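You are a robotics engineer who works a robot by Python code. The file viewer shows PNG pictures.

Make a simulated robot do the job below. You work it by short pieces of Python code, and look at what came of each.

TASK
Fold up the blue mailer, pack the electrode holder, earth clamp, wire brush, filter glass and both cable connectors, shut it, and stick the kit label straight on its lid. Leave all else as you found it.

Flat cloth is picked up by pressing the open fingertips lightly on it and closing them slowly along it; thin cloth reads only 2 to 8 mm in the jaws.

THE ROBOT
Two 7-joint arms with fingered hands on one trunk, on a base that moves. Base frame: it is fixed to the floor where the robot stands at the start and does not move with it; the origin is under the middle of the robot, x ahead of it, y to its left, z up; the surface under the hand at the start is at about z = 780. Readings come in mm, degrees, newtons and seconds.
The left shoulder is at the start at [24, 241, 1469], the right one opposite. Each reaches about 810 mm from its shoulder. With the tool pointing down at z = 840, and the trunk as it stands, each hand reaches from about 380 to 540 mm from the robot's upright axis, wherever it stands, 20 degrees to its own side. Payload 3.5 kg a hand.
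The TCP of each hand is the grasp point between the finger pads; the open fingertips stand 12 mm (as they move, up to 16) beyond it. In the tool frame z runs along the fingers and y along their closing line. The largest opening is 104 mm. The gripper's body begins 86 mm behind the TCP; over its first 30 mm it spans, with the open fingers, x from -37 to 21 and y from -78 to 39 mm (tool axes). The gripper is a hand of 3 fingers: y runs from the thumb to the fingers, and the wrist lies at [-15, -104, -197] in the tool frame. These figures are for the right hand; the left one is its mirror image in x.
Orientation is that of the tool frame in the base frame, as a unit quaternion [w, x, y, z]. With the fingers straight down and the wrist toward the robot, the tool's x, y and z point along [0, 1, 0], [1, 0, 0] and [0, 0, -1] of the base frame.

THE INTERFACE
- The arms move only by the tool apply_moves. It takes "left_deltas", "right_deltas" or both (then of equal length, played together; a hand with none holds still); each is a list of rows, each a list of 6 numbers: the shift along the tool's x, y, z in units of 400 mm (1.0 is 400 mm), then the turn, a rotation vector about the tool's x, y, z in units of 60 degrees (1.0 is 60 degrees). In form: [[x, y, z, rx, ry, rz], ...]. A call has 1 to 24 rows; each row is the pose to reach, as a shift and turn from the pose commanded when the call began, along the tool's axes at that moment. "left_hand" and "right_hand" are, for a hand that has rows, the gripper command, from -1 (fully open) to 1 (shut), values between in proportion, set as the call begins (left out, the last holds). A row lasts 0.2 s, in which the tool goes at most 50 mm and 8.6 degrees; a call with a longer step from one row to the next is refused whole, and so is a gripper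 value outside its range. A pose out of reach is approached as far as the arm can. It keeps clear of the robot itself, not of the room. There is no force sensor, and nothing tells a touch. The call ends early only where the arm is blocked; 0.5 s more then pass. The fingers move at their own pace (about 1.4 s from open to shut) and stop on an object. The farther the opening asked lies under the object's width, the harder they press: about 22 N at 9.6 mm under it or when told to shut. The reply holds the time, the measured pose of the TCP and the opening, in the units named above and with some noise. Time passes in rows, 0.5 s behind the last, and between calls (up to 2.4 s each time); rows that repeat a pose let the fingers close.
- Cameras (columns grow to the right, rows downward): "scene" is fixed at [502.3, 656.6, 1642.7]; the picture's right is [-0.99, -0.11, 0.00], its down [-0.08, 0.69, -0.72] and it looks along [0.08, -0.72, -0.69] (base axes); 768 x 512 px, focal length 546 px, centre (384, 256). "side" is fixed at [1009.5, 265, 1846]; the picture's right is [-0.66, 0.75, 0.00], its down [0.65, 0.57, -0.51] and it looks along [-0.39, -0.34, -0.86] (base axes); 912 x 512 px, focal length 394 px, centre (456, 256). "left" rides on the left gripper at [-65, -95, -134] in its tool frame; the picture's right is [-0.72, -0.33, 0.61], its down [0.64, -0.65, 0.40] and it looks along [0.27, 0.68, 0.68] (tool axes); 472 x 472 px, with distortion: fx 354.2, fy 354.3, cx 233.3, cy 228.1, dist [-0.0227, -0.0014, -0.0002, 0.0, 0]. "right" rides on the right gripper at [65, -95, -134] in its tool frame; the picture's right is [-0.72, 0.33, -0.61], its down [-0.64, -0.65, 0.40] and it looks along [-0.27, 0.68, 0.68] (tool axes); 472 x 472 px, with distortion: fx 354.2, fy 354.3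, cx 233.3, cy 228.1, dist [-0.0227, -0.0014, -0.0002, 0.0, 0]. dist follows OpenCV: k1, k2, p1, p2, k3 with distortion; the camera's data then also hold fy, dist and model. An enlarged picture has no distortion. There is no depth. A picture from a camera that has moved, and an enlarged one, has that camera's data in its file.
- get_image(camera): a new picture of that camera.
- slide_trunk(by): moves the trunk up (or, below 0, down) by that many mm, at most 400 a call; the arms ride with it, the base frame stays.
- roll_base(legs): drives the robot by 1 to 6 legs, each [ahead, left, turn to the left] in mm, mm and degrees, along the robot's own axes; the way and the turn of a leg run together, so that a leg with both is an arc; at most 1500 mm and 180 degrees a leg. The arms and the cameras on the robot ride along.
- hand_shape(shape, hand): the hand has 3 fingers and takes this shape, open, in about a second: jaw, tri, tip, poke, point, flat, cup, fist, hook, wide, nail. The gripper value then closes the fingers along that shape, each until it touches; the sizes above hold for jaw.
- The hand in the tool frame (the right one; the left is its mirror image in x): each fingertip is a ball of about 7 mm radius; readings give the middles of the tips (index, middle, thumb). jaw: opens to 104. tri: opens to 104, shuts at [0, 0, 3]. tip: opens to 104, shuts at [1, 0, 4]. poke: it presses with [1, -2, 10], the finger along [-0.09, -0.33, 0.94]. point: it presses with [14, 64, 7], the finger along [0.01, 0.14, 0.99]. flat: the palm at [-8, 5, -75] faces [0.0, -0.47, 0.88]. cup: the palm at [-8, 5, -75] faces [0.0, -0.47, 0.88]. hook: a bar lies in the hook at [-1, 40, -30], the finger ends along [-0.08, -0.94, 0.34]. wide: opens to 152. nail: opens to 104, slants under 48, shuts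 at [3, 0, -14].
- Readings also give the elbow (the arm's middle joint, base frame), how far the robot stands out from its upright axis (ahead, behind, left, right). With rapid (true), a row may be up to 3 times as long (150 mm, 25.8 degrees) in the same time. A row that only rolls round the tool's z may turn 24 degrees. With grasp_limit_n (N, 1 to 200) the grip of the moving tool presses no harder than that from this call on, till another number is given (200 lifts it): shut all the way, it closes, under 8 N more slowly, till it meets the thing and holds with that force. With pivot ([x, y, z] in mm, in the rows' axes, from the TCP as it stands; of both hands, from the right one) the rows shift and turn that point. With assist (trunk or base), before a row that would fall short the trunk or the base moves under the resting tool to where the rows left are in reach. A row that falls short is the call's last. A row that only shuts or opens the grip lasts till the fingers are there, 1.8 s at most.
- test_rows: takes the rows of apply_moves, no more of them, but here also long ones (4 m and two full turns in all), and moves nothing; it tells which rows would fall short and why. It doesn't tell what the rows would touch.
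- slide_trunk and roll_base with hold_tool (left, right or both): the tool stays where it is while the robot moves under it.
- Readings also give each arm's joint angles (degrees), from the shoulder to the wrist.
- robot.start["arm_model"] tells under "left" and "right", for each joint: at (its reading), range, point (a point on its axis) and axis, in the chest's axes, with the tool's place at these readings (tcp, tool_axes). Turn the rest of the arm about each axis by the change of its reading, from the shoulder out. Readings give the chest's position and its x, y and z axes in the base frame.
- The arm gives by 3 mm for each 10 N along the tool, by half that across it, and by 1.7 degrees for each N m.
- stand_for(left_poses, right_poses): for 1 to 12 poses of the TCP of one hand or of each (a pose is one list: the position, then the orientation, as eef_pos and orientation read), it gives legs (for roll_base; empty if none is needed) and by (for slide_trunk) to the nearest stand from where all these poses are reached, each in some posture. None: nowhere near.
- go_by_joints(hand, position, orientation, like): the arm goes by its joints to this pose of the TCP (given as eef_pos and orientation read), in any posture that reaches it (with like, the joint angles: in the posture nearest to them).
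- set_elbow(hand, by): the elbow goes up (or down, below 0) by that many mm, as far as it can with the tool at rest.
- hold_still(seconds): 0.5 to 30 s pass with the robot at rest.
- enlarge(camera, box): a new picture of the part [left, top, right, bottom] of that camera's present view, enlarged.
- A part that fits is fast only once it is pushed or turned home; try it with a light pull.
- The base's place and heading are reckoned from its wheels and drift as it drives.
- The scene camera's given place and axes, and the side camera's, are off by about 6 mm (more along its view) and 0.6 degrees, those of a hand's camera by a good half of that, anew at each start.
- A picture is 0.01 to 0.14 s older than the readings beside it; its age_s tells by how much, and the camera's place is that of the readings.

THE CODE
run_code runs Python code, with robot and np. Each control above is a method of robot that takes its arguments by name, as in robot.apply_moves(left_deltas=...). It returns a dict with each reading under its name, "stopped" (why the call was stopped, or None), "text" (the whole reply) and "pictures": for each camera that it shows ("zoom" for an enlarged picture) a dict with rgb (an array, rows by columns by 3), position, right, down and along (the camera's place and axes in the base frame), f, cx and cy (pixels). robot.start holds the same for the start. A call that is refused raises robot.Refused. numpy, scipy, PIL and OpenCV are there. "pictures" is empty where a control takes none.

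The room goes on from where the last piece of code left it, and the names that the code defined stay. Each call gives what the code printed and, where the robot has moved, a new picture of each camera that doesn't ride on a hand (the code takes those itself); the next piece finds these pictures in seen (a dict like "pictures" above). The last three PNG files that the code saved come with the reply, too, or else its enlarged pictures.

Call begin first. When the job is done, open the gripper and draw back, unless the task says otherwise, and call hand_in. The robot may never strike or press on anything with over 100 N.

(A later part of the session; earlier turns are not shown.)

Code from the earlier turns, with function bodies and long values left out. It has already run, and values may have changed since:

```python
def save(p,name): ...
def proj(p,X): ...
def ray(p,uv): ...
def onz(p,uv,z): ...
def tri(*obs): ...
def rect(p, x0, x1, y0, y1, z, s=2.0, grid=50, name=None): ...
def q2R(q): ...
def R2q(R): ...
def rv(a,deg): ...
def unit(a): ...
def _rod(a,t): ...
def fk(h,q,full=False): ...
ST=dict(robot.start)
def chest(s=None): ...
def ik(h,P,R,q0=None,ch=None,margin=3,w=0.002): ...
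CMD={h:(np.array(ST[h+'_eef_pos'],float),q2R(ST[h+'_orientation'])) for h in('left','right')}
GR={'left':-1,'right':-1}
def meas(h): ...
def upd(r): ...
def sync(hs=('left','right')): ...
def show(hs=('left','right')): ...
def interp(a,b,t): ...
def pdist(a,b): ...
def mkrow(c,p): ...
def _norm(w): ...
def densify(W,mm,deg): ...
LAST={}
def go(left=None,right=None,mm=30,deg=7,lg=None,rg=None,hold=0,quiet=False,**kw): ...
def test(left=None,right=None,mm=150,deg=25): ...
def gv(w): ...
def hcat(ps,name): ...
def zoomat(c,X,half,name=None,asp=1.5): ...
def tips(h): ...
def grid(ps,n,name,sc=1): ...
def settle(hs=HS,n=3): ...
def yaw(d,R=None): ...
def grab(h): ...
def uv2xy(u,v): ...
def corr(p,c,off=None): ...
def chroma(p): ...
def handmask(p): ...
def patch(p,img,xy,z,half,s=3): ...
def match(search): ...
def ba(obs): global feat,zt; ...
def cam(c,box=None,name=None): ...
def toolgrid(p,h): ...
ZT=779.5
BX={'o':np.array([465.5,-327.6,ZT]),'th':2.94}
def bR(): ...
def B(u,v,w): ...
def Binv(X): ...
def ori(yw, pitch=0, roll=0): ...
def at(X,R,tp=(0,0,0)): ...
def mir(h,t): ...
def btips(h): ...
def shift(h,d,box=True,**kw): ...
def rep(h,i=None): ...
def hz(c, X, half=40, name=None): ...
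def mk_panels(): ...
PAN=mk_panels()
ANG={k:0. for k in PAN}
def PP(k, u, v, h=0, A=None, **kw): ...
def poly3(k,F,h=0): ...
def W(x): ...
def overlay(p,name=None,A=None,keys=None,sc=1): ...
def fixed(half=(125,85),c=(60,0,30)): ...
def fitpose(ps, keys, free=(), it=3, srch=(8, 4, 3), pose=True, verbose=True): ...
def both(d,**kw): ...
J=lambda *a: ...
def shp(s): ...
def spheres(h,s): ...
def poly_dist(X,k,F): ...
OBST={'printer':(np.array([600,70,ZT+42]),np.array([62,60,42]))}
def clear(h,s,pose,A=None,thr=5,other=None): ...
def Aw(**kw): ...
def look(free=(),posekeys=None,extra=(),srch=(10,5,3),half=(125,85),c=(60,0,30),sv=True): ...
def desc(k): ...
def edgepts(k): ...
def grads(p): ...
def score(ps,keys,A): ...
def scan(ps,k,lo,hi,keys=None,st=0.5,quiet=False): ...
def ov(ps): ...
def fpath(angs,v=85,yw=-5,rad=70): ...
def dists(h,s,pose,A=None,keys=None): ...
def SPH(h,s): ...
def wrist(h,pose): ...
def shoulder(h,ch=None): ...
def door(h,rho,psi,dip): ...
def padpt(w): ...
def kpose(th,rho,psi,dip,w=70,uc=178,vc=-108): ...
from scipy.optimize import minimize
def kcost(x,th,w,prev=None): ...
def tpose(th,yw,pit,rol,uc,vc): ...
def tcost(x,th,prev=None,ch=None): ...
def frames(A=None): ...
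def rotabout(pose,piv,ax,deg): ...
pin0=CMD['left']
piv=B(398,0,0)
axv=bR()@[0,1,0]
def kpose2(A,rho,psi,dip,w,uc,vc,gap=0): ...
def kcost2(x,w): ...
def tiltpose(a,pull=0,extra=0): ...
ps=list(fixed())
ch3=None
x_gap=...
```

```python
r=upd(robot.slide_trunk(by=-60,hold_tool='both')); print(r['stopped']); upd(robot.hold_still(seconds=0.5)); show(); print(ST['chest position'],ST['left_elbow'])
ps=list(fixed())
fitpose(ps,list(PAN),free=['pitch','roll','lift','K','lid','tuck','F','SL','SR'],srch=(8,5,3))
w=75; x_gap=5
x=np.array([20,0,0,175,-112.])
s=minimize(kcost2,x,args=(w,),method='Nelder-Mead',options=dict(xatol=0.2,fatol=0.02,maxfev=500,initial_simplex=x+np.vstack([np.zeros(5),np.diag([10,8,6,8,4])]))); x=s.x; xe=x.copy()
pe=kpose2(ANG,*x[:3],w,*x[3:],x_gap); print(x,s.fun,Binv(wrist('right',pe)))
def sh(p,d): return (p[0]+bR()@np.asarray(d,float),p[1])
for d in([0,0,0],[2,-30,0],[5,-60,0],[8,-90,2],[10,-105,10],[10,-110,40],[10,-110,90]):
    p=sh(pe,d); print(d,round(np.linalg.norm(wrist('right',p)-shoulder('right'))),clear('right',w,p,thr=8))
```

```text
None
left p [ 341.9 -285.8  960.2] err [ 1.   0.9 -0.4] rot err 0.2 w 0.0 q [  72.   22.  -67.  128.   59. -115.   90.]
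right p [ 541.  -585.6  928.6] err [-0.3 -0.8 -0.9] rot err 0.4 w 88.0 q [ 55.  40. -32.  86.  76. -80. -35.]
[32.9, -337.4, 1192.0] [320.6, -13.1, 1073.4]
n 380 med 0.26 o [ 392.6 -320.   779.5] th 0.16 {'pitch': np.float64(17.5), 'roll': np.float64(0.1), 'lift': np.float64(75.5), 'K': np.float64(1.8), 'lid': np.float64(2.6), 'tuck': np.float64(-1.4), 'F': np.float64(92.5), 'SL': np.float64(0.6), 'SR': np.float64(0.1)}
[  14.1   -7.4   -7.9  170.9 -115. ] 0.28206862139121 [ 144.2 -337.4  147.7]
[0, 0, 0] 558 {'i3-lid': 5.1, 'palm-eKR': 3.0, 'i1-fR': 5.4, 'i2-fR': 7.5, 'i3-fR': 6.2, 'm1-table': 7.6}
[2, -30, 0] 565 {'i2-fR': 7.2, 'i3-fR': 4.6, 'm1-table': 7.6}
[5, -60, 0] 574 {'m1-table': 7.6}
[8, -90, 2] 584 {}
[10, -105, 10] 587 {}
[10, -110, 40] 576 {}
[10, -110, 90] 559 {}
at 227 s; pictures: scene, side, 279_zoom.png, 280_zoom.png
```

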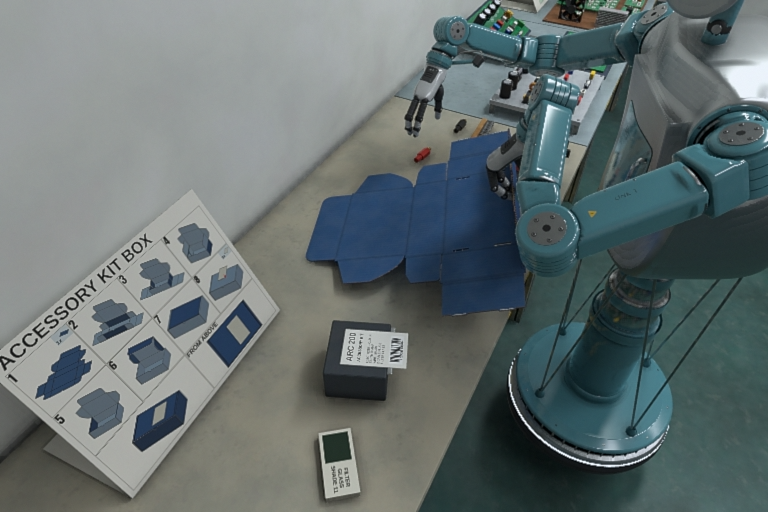

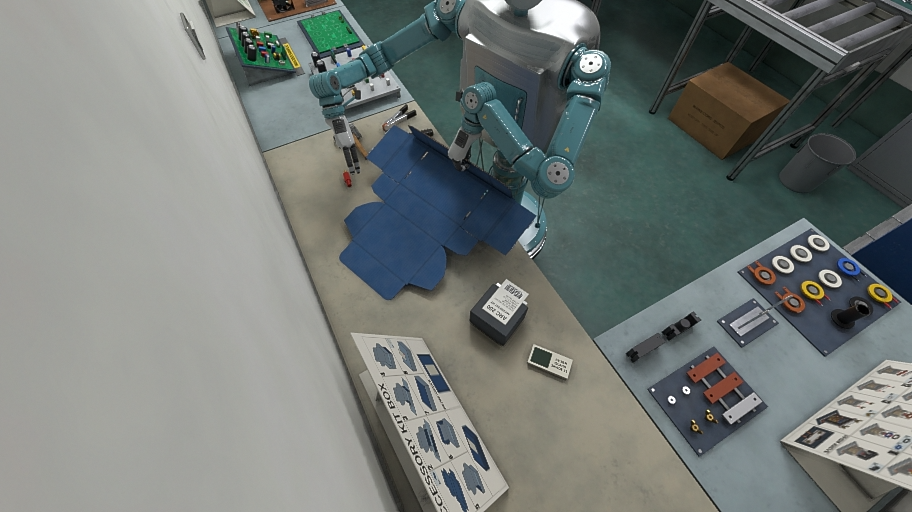

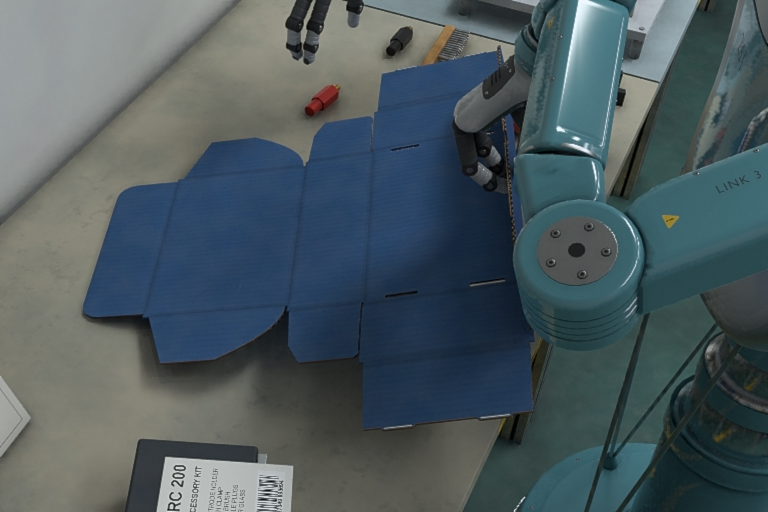

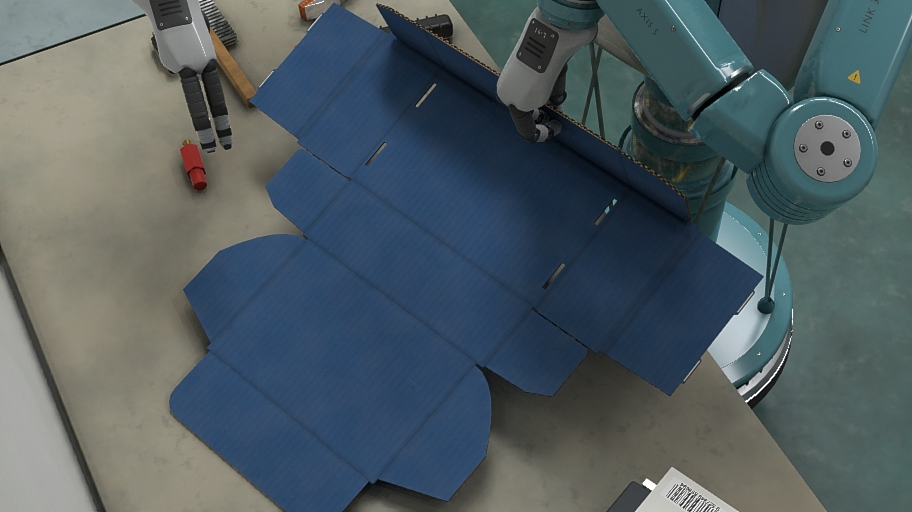

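```python
OBST['red']=(np.array([540,-660,ZT+11]),np.array([30,42,11]))
OBST['brush']=(np.array([395,-775,ZT+10]),np.array([50,110,10]))
OBST['holder']=(np.array([260,-640,ZT+17]),np.array([100,65,17]))
def chk(h,s,wps,A=None,thr=5,start=None,other=None,mm=12,deg=6):
    sv=CMD[h]
    if start is not None: CMD[h]=start
    D=densify({h:_norm(wps)},mm,deg)[h]; CMD[h]=sv
    worst={}; rmax=0
    for i,p in enumerate(D):
        for k,v in clear(h,s,p,A,thr,other).items():
            if k not in worst or v<worst[k][0]: worst[k]=(v,i)
        rmax=max(rmax,np.linalg.norm(wrist(h,p)-shoulder(h)))
    print('n',len(D),'reach',round(rmax),worst)
pd=padpt(75); tipe=Binv(pe[0]+pe[1]@pd); print(tipe)
wpA=at(B(185,-225,125),door('right',35,0,30),pd)
wpB=at(B(181,-200,40),door('right',25,-2,12),pd)
wpC=at(B(175,-160,37),door('right',20,-4,0),pd)
wpD=at(W(tipe),door('right',17,-7,-7),pd)
chk('right',75,[wpA,wpB,wpC,wpD],thr=10)
test(right=[wpA,wpB,wpC,wpD])
```

```text
[ 164.1 -115.    35.8]
n 35 reach 550 {'i3-fR': (0.5, 30), 'i2-fR': (2.7, 31), 'i1-fR': (4.2, 33), 'i3-lid': (4.5, 33), 'palm-eKR': (1.0, 34), 'm1-table': (7.9, 34), 'm2-table': (8.4, 34), 'i2-lid': (8.4, 34)}
every row is in reach
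right fingertips at the last pose, as now bent (base frame): [[568.0, -432.0, 811.0], [551.0, -433.0, 806.0], [533.0, -450.0, 908.0]]
at 227 s; pictures: scene, side
```

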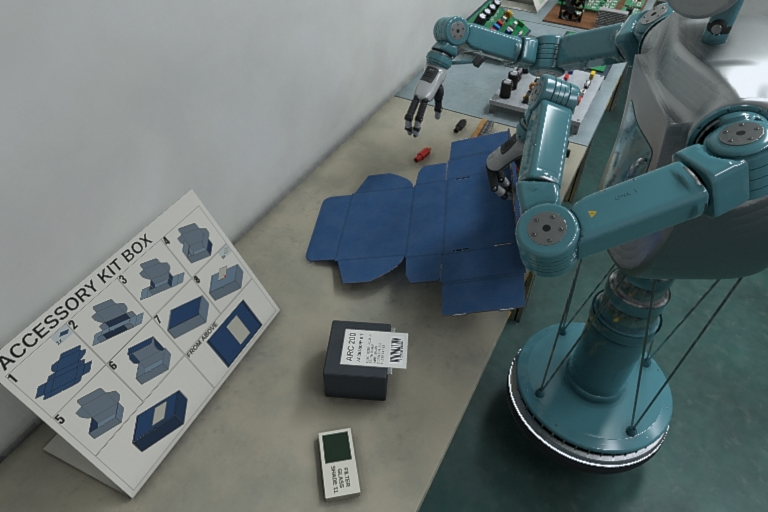

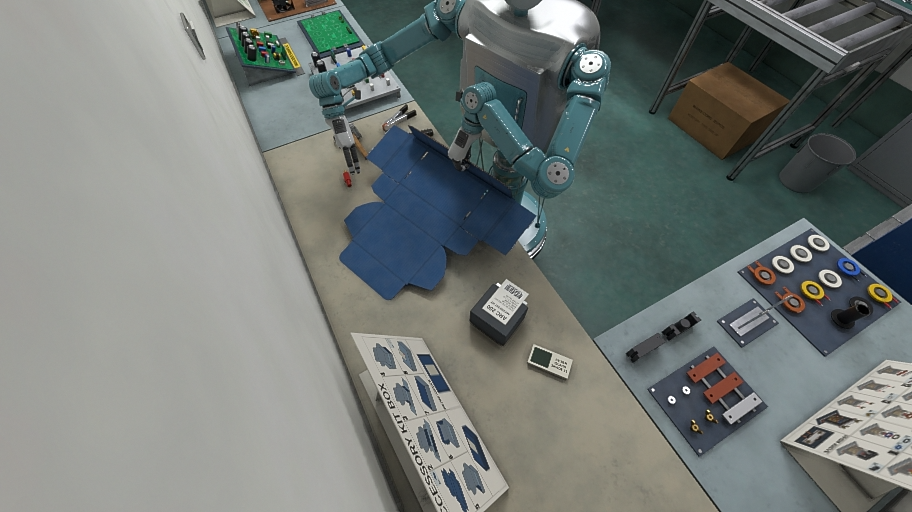

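```python
wpB=at(B(180,-200,36),door('right',25,-2,12),pd)
wpC=at(B(172,-160,33),door('right',20,-4,0),pd)
wpD=at(B(166,-117,36),door('right',16,-7,-7),pd)
chk('right',75,[wpA,wpB,wpC,wpD],thr=10)
go(right=wpA,rg=gv(75)); print(ST['right_elbow'])
go(right=wpB,mm=10); rep('right')
ps=list(fixed())+[cam('right')]; ov(ps)
```

```text
n 35 reach 553 {'i3-fR': (4.5, 33), 'i2-fR': (5.5, 32), 'm1-table': (8.2, 34), 'm2-table': (8.7, 34), 'i1-fR': (4.0, 34), 'i3-lid': (4.2, 34), 'i2-lid': (8.8, 34), 'palm-eKR': (4.0, 34)}
right p [ 554.8 -528.5  938.2] err [-0.1  0.3 -0.7] rot err 0.3 w 73.7 q [ 46.  33. -20.  92.  61. -86.  89.]
[232.9, -732.0, 999.1]
right p [ 556.4 -515.   856.3] err [-0.2  0.1 -0.2] rot err 0.2 w 73.7 q [ 41.  26. -17.  70.  73. -78.  77.]
right err [-0.2  0.1 -0.2] tips [ 187.9 -198.5   38.4] [ 172.9 -200.3   31.2] [ 143.7 -184.5  116. ] w 73.7
at 233 s; pictures: scene, side, z1.png, z2.png, z3.png
```

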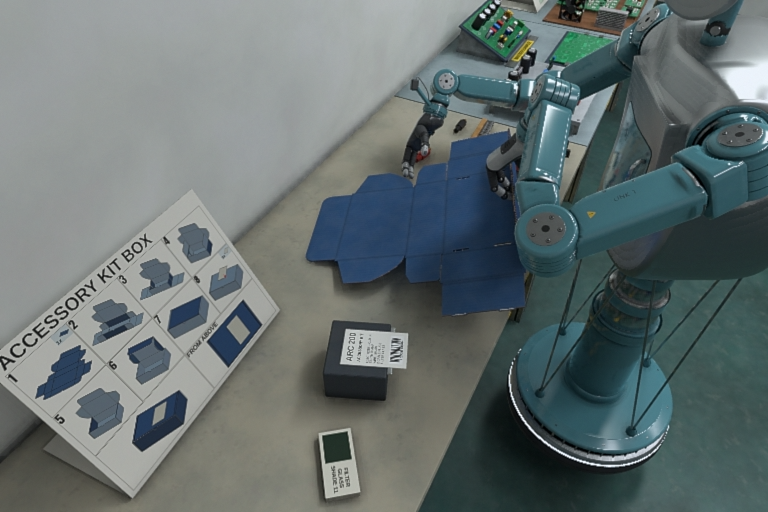

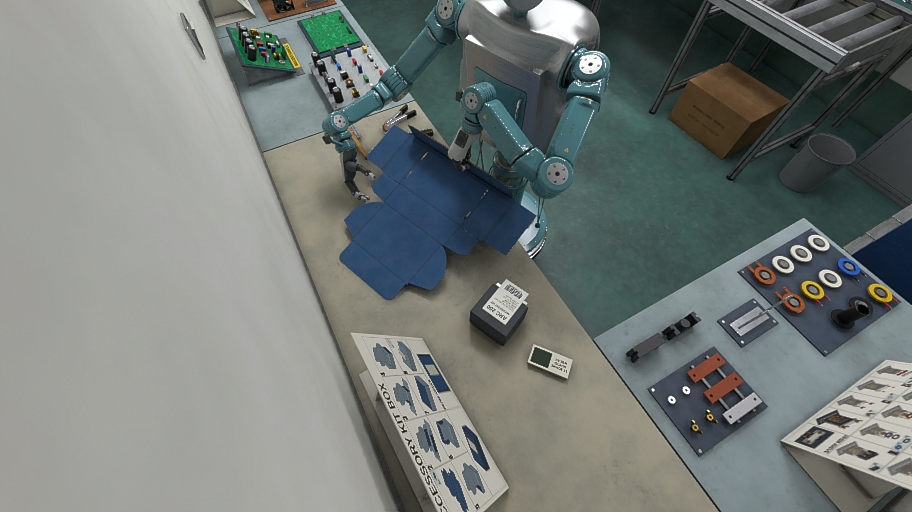

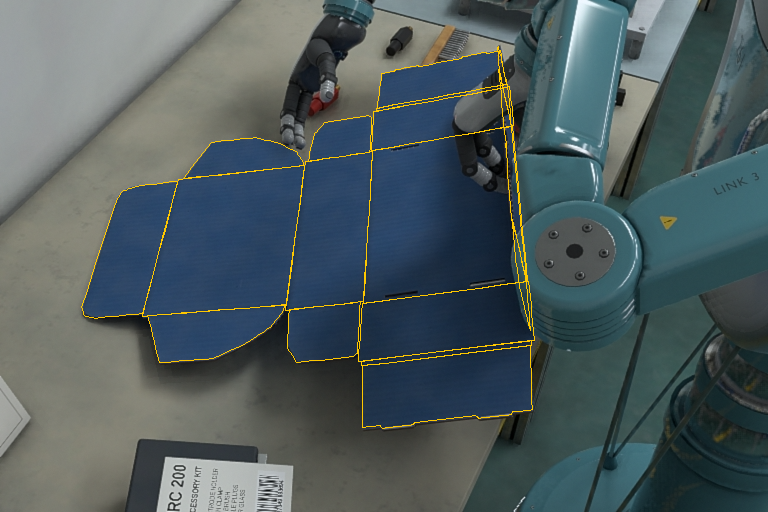

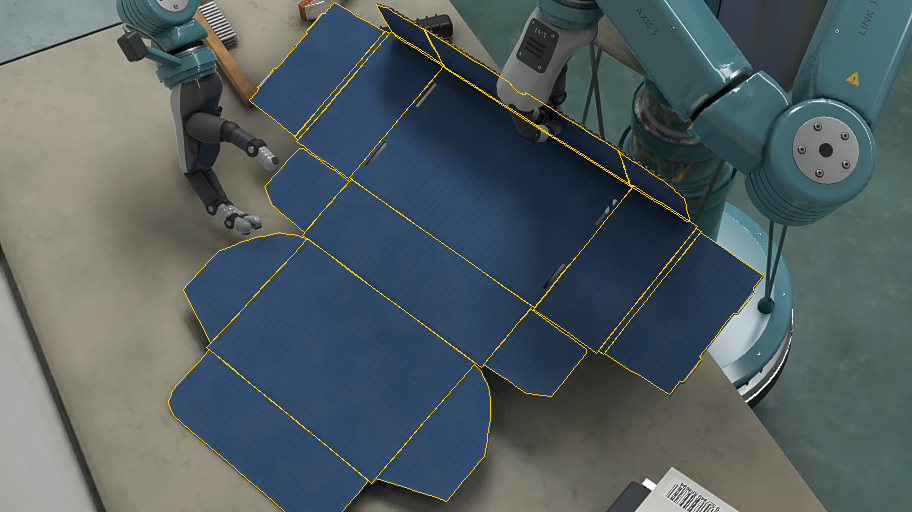

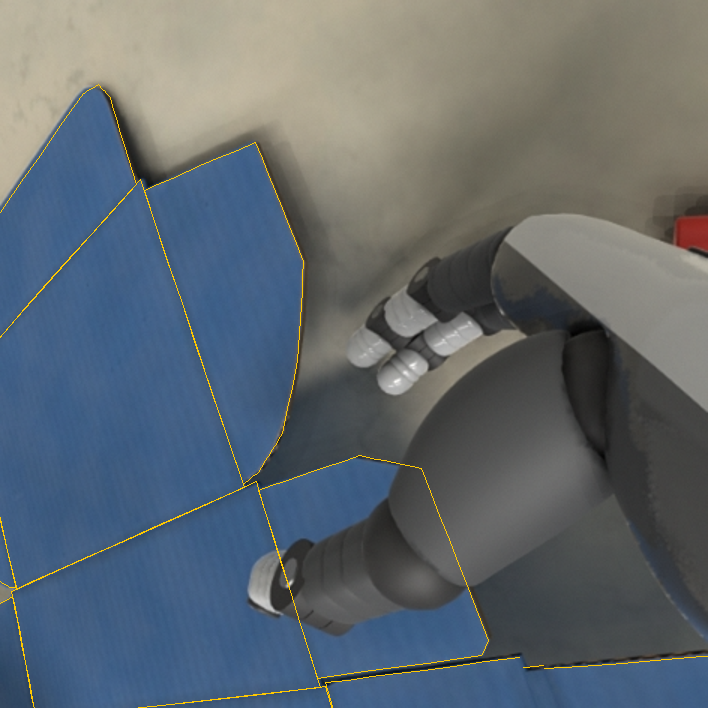

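```python
go(right=[wpC,wpD],mm=8); rep('right')
c1=cam('right')
A1=dict(ANG); sup=W(PP('lid',168,-115,-1.5)-[0,0,3]); print(Binv(sup))
pl0=CMD['left']; axv=bR()@[0,1,0]; fc=W(PP('base',-81.7,0,-1.5))
for a in np.arange(0,40,0.25):
    if rotabout((fc,np.eye(3)),sup,axv,-a)[0][2]<ZT+2: break
print(a)
pth=[rotabout(sh(pl0,[0,0,-3]),sup,axv,-t) for t in np.linspace(0,a,14)]
go(left=pth,mm=10,hold=2); rep('left'); rep('right')
ANG.update(pitch=-9,lift=28,K=-1,lid=-1,tuck=0)
ps=list(fixed())+[cam('right')]
fitpose(ps[:2],list(PAN),free=['pitch','roll','lift','K','lid','tuck','F','SL','SR'],srch=(16,10,5,3)); ov(ps)
```

```text
right p [ 552.  -445.8  858.2] err [1.7 0.7 0.2] rot err 0.4 w 73.7 q [ 47.  16. -16.  50.  84. -84.  71.]
right err [1.7 0.7 0.2] tips [ 176.1 -114.7   37.8] [ 160.1 -115.8   33. ] [ 146.8 -129.9  122. ] w 73.7
[ 164.9 -115.    49. ]
28.5
left p [ 313.2 -286.3  882.5] err [ 7.7  0.5 43.9] rot err 10.1 w 0.0 q [  79.   21. -102.  139.   32. -108.  113.]
left err [ 7.7  0.5 43.9] tips [-76.1  28.1  98.5] [-75.9  44.1  99. ] [-88.8  33.6 100.1] w 0.0
right err [ 1.5  0.8 -0.1] tips [ 175.2 -114.8   38.7] [ 159.8 -115.8   32.7] [ 146.7 -129.7  121.7] w 73.5
n 288 med 0.31 o [ 387.1 -324.3  779.5] th 0.92 {'pitch': np.float64(4.3), 'roll': np.float64(-6.5), 'lift': np.float64(35.5), 'K': np.float64(2.9), 'lid': np.float64(-1.8), 'tuck': np.float64(1.8), 'F': np.float64(92.4), 'SL': np.float64(0.8), 'SR': np.float64(-35.4)}
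at 238 s; pictures: scene, side, z1.png, z2.png, z3.png
```

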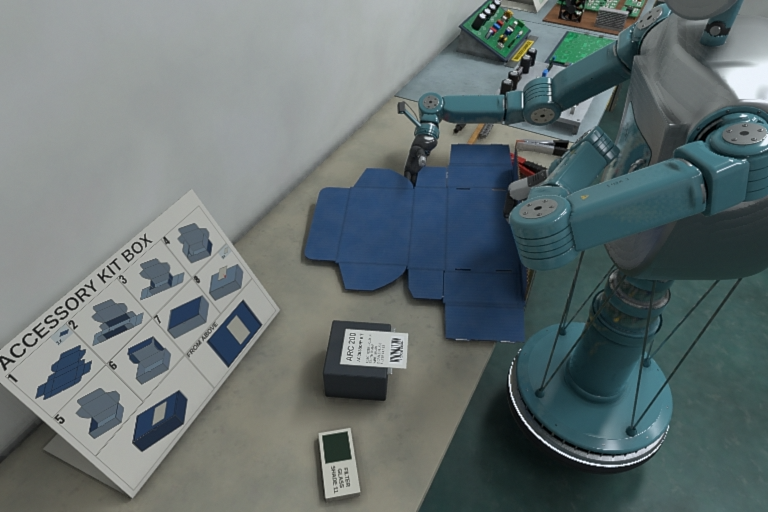

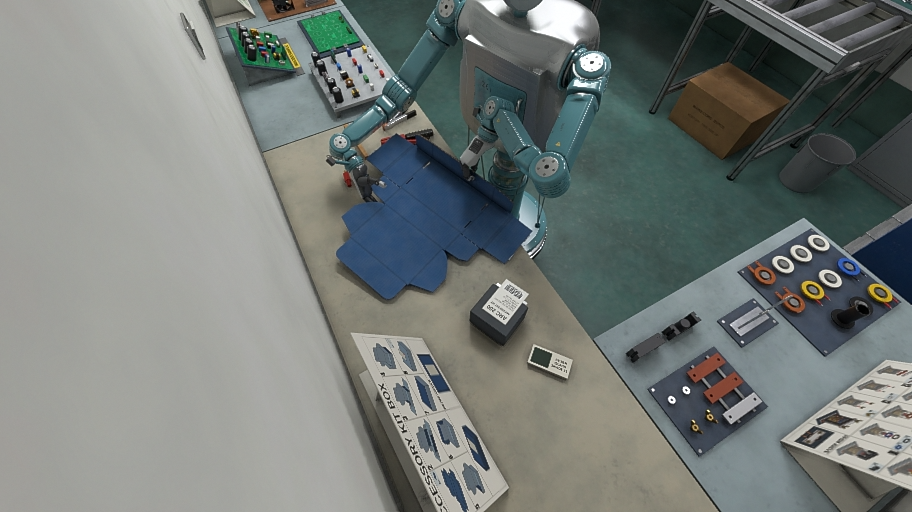

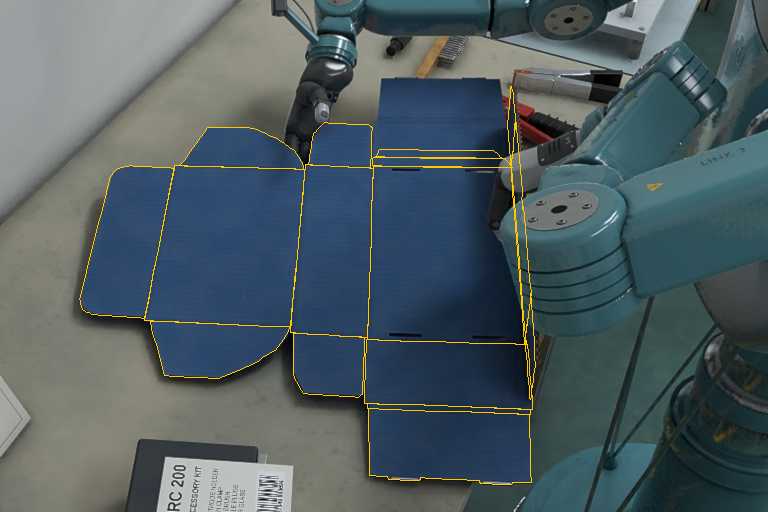

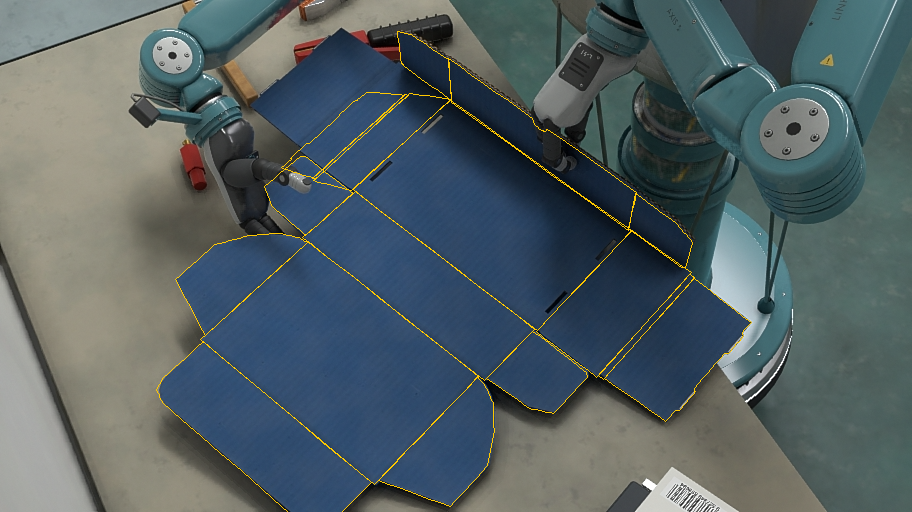

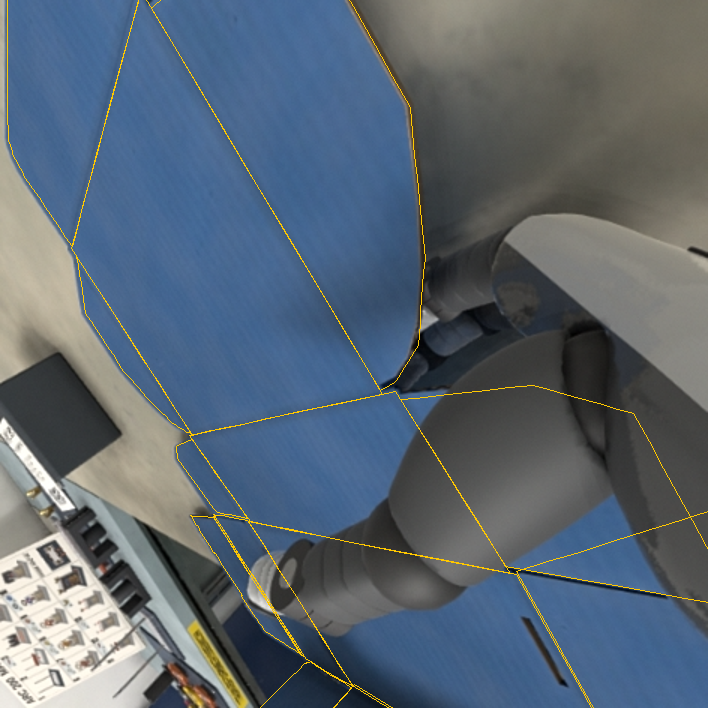

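```python
print(LAST['r']['text']); print(LAST['r'].keys())
ANG['SR']=0
settle(('left',),2)
for d,ex in(([0,0,-40],0),([10,0,-40],8),([20,0,-40],8),([20,0,-40],0)):
    p=sh(CMD['left'],d); p=(p[0],rv(axv,ex)@p[1]); print(d,ex); test(left=p,mm=15)
```

```text
time: 238.1
left_eef_pos: [313.2, -286.3, 882.5]
left_orientation: [-0.012, 0.713, 0.701, -0.008]
left_gripper_width: 0.0
left_shape: jaw
left_fingertips: [[-5.8, 3.5, 4.4], [10.2, 3.4, 4.0], [-0.5, -9.4, 3.2]]
left_joint angles: [79.1, 21.4, -101.7, 139.3, 32.4, -107.8, 113.0]
left_elbow: [334.1, -14.1, 1086.9]
left hand out of reach, approached as far as the arm can: row 10 (row 10: the arm would meet the robot's body; short by 6.0 mm and 1.0 degrees)
right_eef_pos: [551.8, -445.7, 857.9]
right_orientation: [0.747, -0.649, -0.131, -0.06]
right_gripper_width: 73.5
right_shape: jaw
right_fingertips: [[5.7, 43.8, 4.4], [-10.8, 45.4, 4.4], [0.0, -45.0, 3.2]]
right_joint angles: [46.5, 15.5, -15.5, 50.0, 83.5, -83.6, 70.7]
right_elbow: [257.4, -655.0, 975.3]
left joints allow a turn about the tool's z of: [10.0, 0.0]
trunk travel left (down, up): [-284.0, 470.0]
robot x, y, heading: [-16.3, -334.4, -0.2]
stands out: [638.0, 240.0, 393.0, 376.0]
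chest position: [36.1, -336.9, 1189.2]
chest axes: [[0.9901, -0.0052, -0.1404], [0.0052, 1.0, 0.0], [0.1404, -0.0008, 0.9901]]
dict_keys(['stopped', 'text', 'time', 'left_eef_pos', 'left_orientation', 'left_gripper_width', 'left_shape', 'left_fingertips', 'left_joint angles', 'left_elbow', 'left hand out of reach, approached as far as the arm can', 'right_eef_pos', 'right_orientation', 'right_gripper_width', 'right_shape', 'right_fingertips', 'right_joint angles', 'right_elbow', "left joints allow a turn about the tool's z of", 'trunk travel left (down, up)', 'robot x, y, heading', 'stands out', 'chest position', 'chest axes', 'pictures'])
[0, 0, -40] 0
every row is in reach
left fingertips at the last pose, as now bent (base frame): [[316.0, -289.0, 838.0], [317.0, -273.0, 838.0], [304.0, -284.0, 840.0]]
[10, 0, -40] 8
every row is in reach
left fingertips at the last pose, as now bent (base frame): [[325.0, -289.0, 838.0], [327.0, -273.0, 838.0], [314.0, -284.0, 841.0]]
[20, 0, -40] 8
every row is in reach
left fingertips at the last pose, as now bent (base frame): [[335.0, -289.0, 838.0], [337.0, -273.0, 838.0], [324.0, -284.0, 841.0]]
[20, 0, -40] 0
every row is in reach
left fingertips at the last pose, as now bent (base frame): [[336.0, -289.0, 838.0], [337.0, -273.0, 838.0], [324.0, -284.0, 840.0]]
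at 239 s; pictures: scene, side
```

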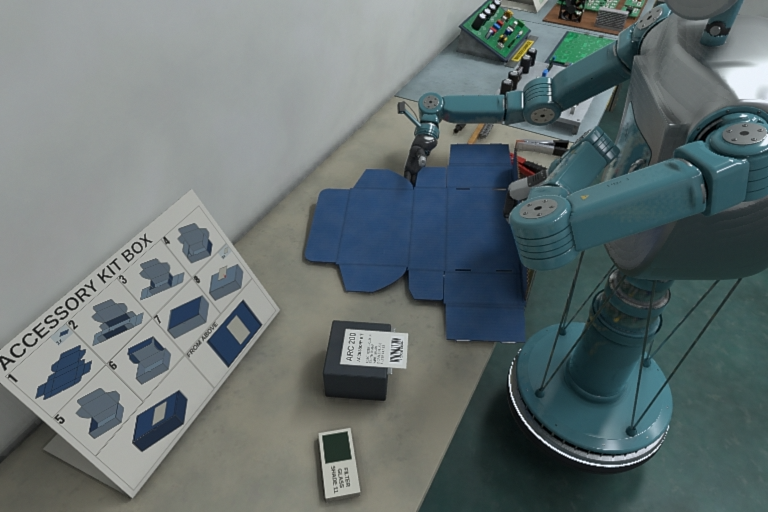

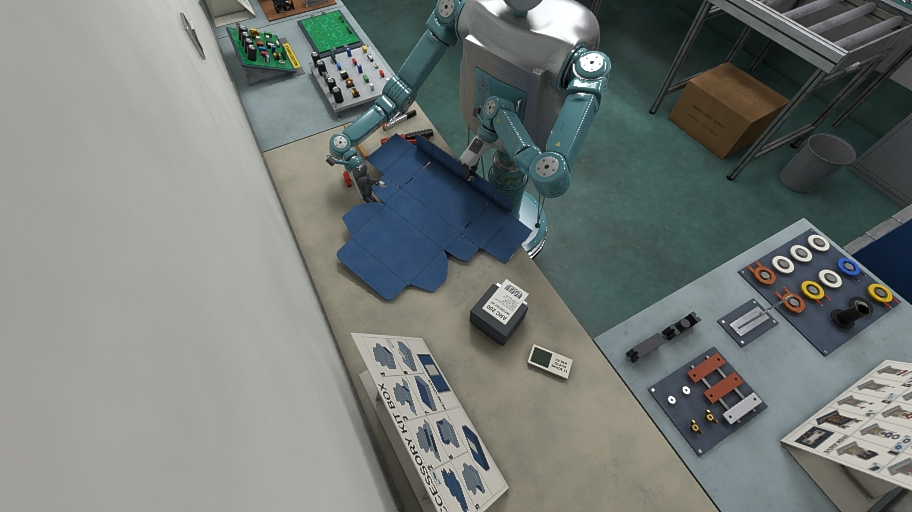

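```python
def go(left=None,right=None,mm=30,deg=7,lg=None,rg=None,hold=0,quiet=False,**kw):
    Wp={h:_norm(w) for h,w in(('left',left),('right',right)) if w is not None}
    if lg is not None and 'left' not in Wp: Wp['left']=[CMD['left']]
    if rg is not None and 'right' not in Wp: Wp['right']=[CMD['right']]
    D=densify(Wp,mm,deg)
    for h in D: D[h]+= [D[h][-1]]*hold
    n=len(next(iter(D.values())))
    for s in range(0,n,24):
        a=dict(kw)
        for h in D: a[h+'_deltas']=[mkrow(CMD[h],p) for p in D[h][s:s+24]]
        if s==0:
            if lg is not None: a['left_hand']=float(lg); GR['left']=lg
            if rg is not None: a['right_hand']=float(rg); GR['right']=rg
        r=upd(robot.apply_moves(**a)); LAST['r']=r
        short=[(k,v) for k,v in r.items() if 'reach' in k or 'short' in k or 'blocked' in k]
        if r['stopped'] or short:
            sync(tuple(D)); show(tuple(D)); raise RuntimeError('move ended early: %s %s'%(r['stopped'],short))
        for h in D: CMD[h]=D[h][s:s+24][-1]
    if not quiet: show(tuple(D))
    return True
tipn=CMD['right'][0]+CMD['right'][1]@pd; Rn=rv(axv,-16)@CMD['right'][1]
pr=at(tipn+bR()@[33,0,0],Rn,pd); pl=sh(CMD['left'],[33,0,0])
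print(np.linalg.norm(wrist('right',pr)-shoulder('right')))
go(left=pl,right=pr,mm=5,deg=3)
go(left=sh(pl,[0,0,-25]),mm=5,hold=1)
BX['o']=BX['o']+[33,0,0]; ANG.update(pitch=-2,lift=28,roll=-5)
ps=list(fixed())+[cam('right')]
fitpose(ps[:2],list(PAN),free=['pitch','roll','lift','K','lid','F'],srch=(14,8,5,3)); ov(ps)
print(PP('base',-81.7,133,-1.5),PP('base',-81.7,-133,-1.5),PP('IL',-75,300,-1.5))
```

```text
557.1654283962126
left p [ 346.8 -284.3  882.4] err [ 0.5  1.4 -0.3] rot err 0.0 w 0.0 q [  82.   24. -100.  135.   34. -102.  108.]
right p [ 572.1 -446.4  852.8] err [ 0.1 -0.4 -1.2] rot err 0.2 w 74.6 q [ 48.  14. -13.  45.  84. -77.  52.]
left p [ 346.6 -284.6  857.1] err [ 0.3  1.1 -0.6] rot err 0.2 w 0.0 q [  79.   24. -103.  132.   30. -100.  108.]
n 388 med 0.40 o [ 422.  -323.2  779.5] th 0.56 {'pitch': np.float64(-1.7), 'roll': np.float64(-5.0), 'lift': np.float64(26.9), 'K': np.float64(3.8), 'lid': np.float64(-2.0), 'F': np.float64(94.9)}
[-81.3 132.5  10.4] [ -82.  -132.5   33.6] [-74.2 299.1  -1.5]
at 242 s; pictures: scene, side, z1.png, z2.png, z3.png
```

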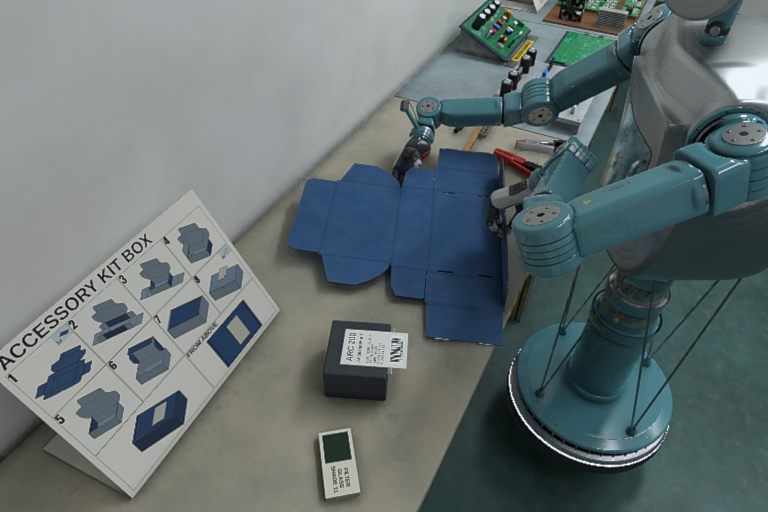

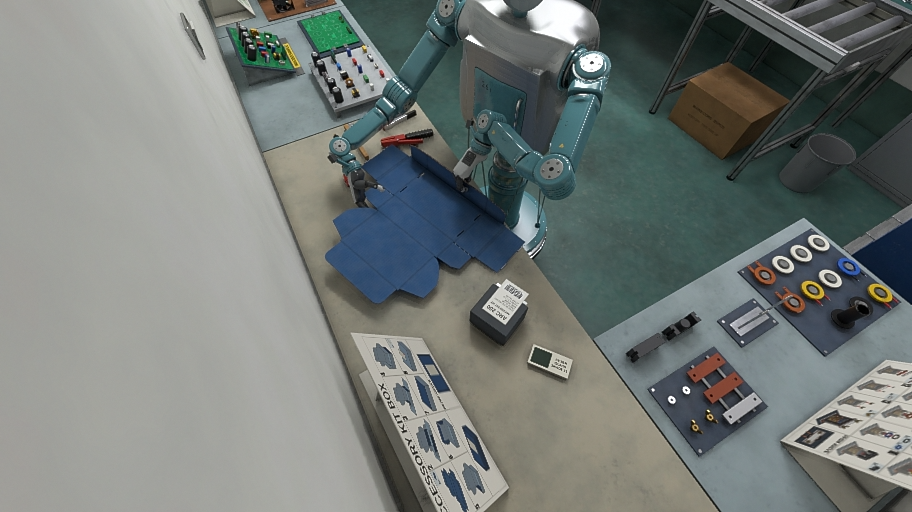

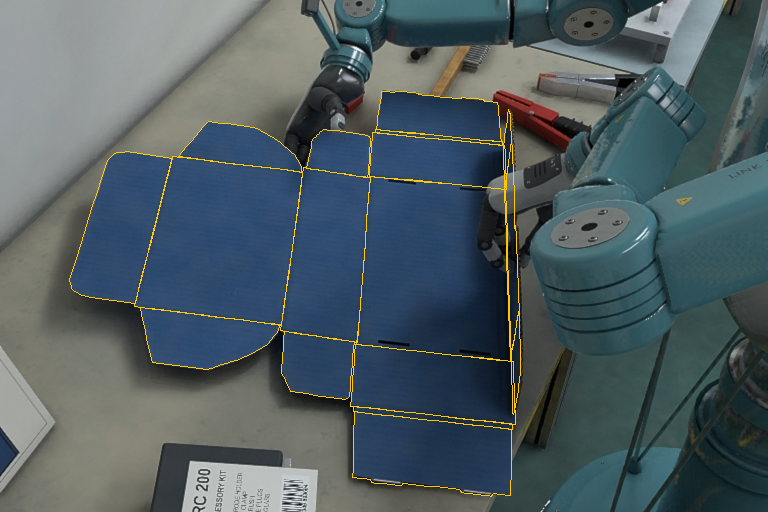

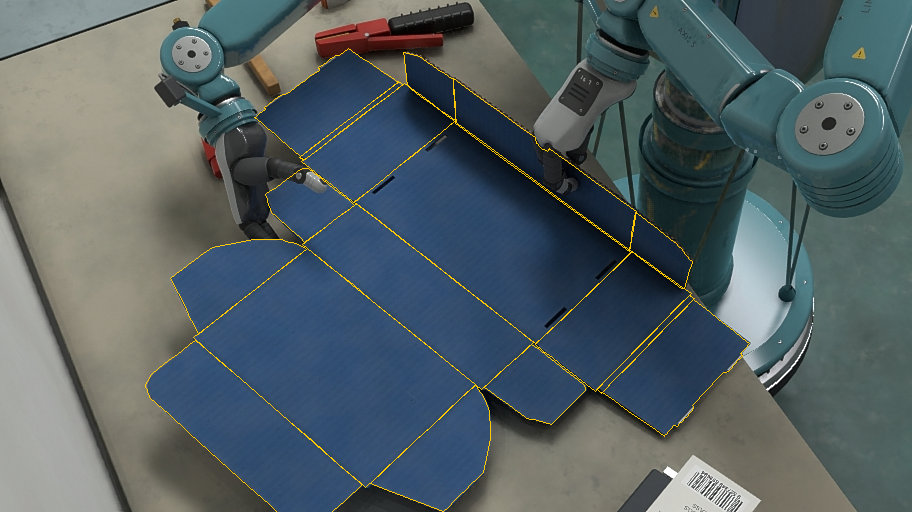

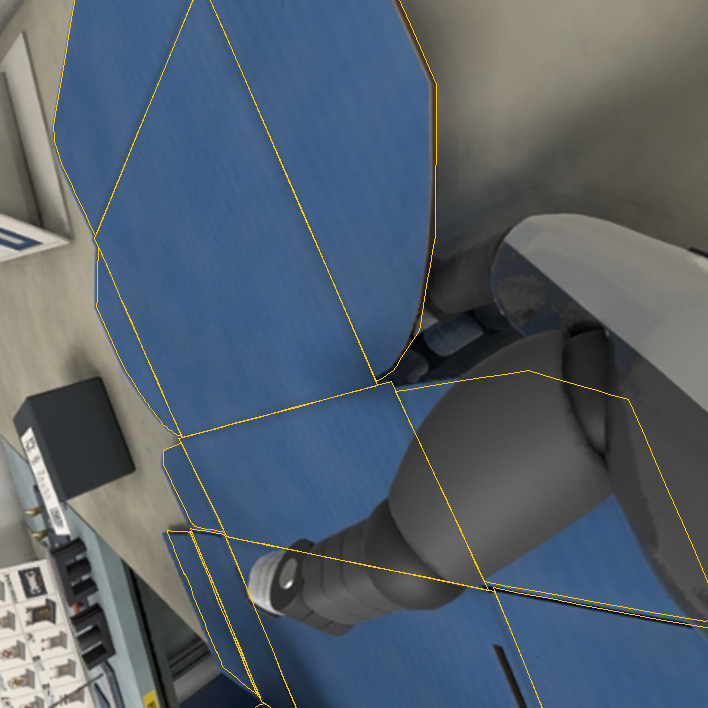

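```python
shift('left',[0,0,-12],mm=4)
go(lg=gv(40),hold=4,quiet=True)
shift('left',[0,0,65],mm=15)
up=at(B(20,20,125),ori(-85)); test(left=up)
go(left=up,lg=-1); print(ST['left_elbow'])
ANG.update(pitch=-6,lift=22,roll=-4)
ps=list(fixed())+[cam('right')]
fitpose(ps[:2],list(PAN),free=['pitch','roll','lift','K','lid','F'],srch=(14,8,5,3)); ov(ps)
print(PP('base',-81.7,133,-1.5),PP('base',-81.7,-133,-1.5),PP('IL',-75,300,-1.5)); rep('right')
```

```text
every row is in reach
left fingertips at the last pose, as now bent (base frame): [[438.0, -328.0, 901.0], [455.0, -326.0, 901.0], [439.0, -273.0, 902.0]]
left p [ 441.7 -299.8  904.8] err [-0.1  3.2  0.3] rot err 0.4 w 95.1 q [  95.   34. -102.  102.   98.  -42.  -23.]
[323.1, 46.6, 1166.6]
n 382 med 0.46 o [ 422.8 -321.5  779.5] th 0.26 {'pitch': np.float64(-6.0), 'roll': np.float64(-3.1), 'lift': np.float64(26.9), 'K': np.float64(1.8), 'lid': np.float64(-1.1), 'F': np.float64(94.7)}
[-80.1 132.8   2.6] [ -81.6 -132.8   17.1] [-72.7 299.7  -3.4]
right err [-0.1 -0.6 -1.5] tips [ 176.2 -114.5   39. ] [ 161.9 -115.6   29.2] [ 125.2 -129.3  111.4] w 74.4
at 252 s; pictures: scene, side, z1.png, z2.png, z3.png
```

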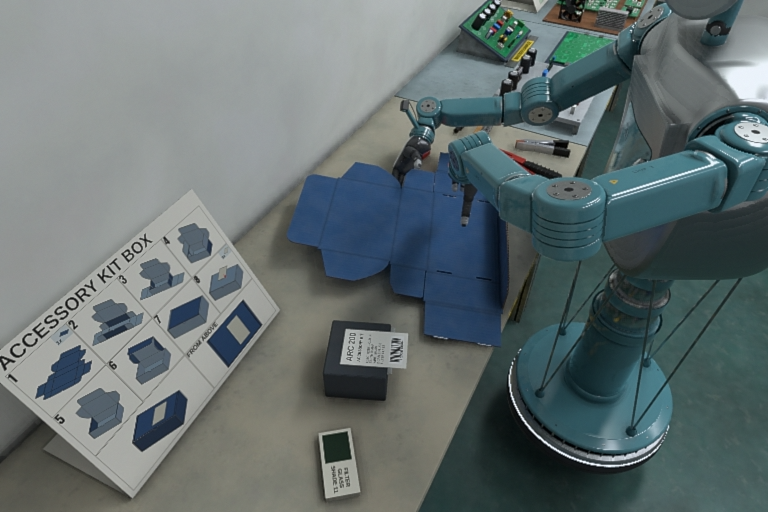

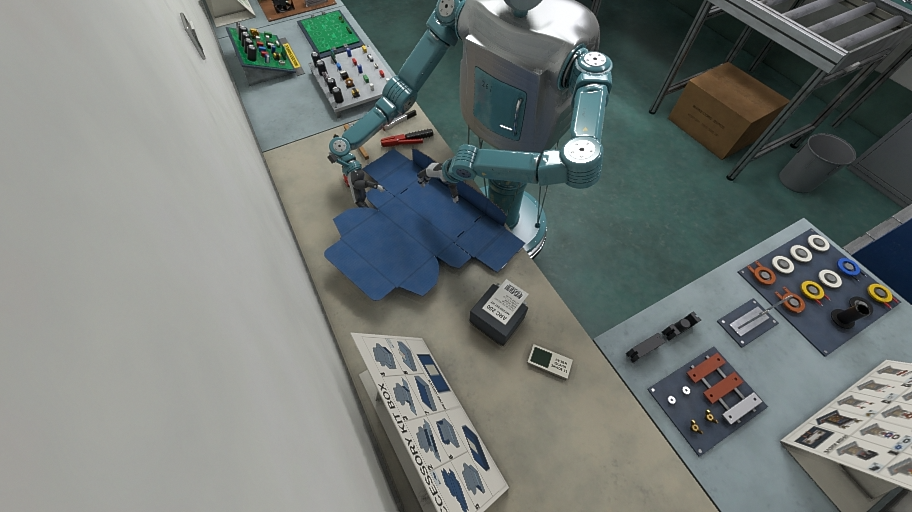

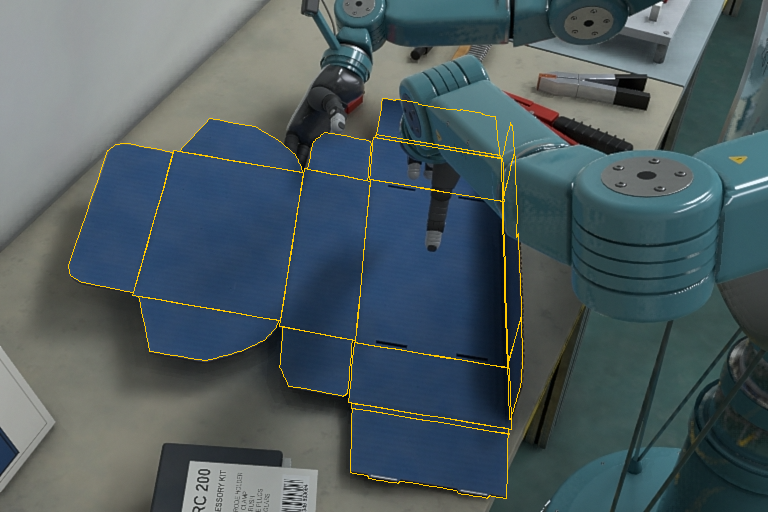

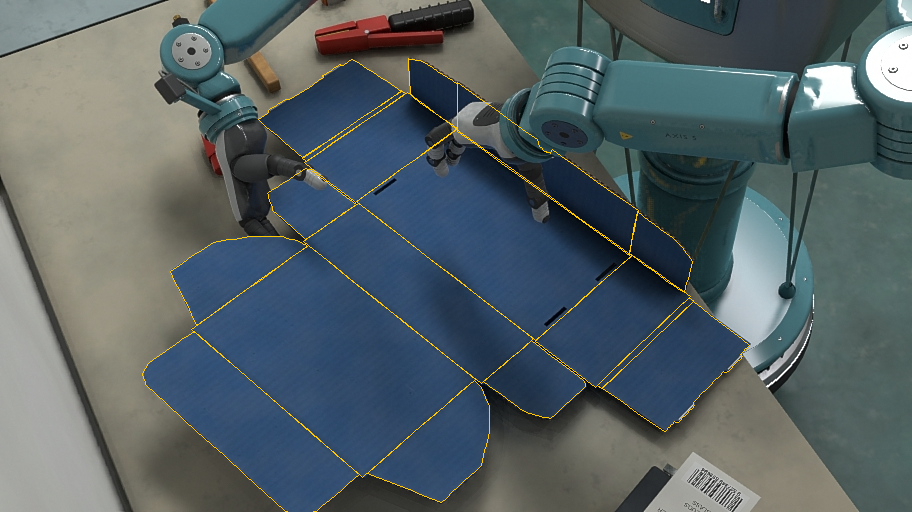

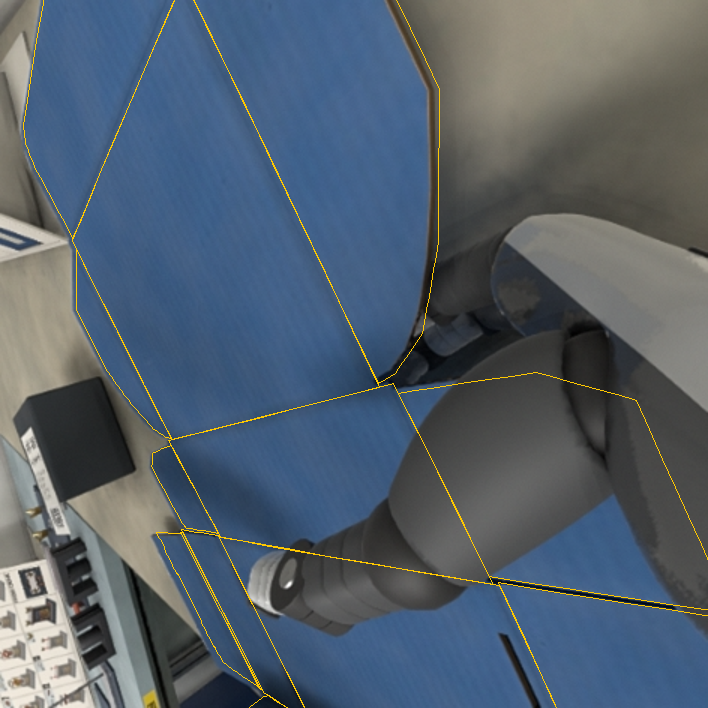

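```python
hold=at(B(22,15,8),ori(-88,-1))
go(left=sh(hold,[0,0,40]),mm=15,quiet=True)
go(left=hold,mm=4); rep('left'); rep('right')
ANG.update(pitch=0,lift=0,roll=0,K=27,lid=-1)
ps=look(posekeys=['base','SL','SR','IL','IR'],extra=['right'],sv=False); scan(ps,'K',15,45); scan(ps,'lid',-8,15); ov(ps)
```

```text
left p [ 446.6 -306.4  792.3] err [ 1.9 -0.   4.8] rot err 1.8 w 94.6 q [  82.   28. -105.   88.   99.  -34.  -38.]
left err [ 1.9 -0.   4.8] tips [ 20.2 -43.5  10.9] [ 38.4 -43.2  10.4] [21.7 74.4 10.8] w 94.6
right err [ 0.   0.8 -2.1] tips [ 176.3 -113.2   38.3] [ 162.  -114.3   28.6] [ 125.3 -127.8  110.8] w 75.4
n 115 med 0.18 o [ 425.  -322.   779.5] th 0.10 {}
K [(27.5, 107.6)]
lid [(-1.0, 75.3), (15.0, 6.7)]
at 259 s; pictures: scene, side, z1.png, z2.png, z3.png
```

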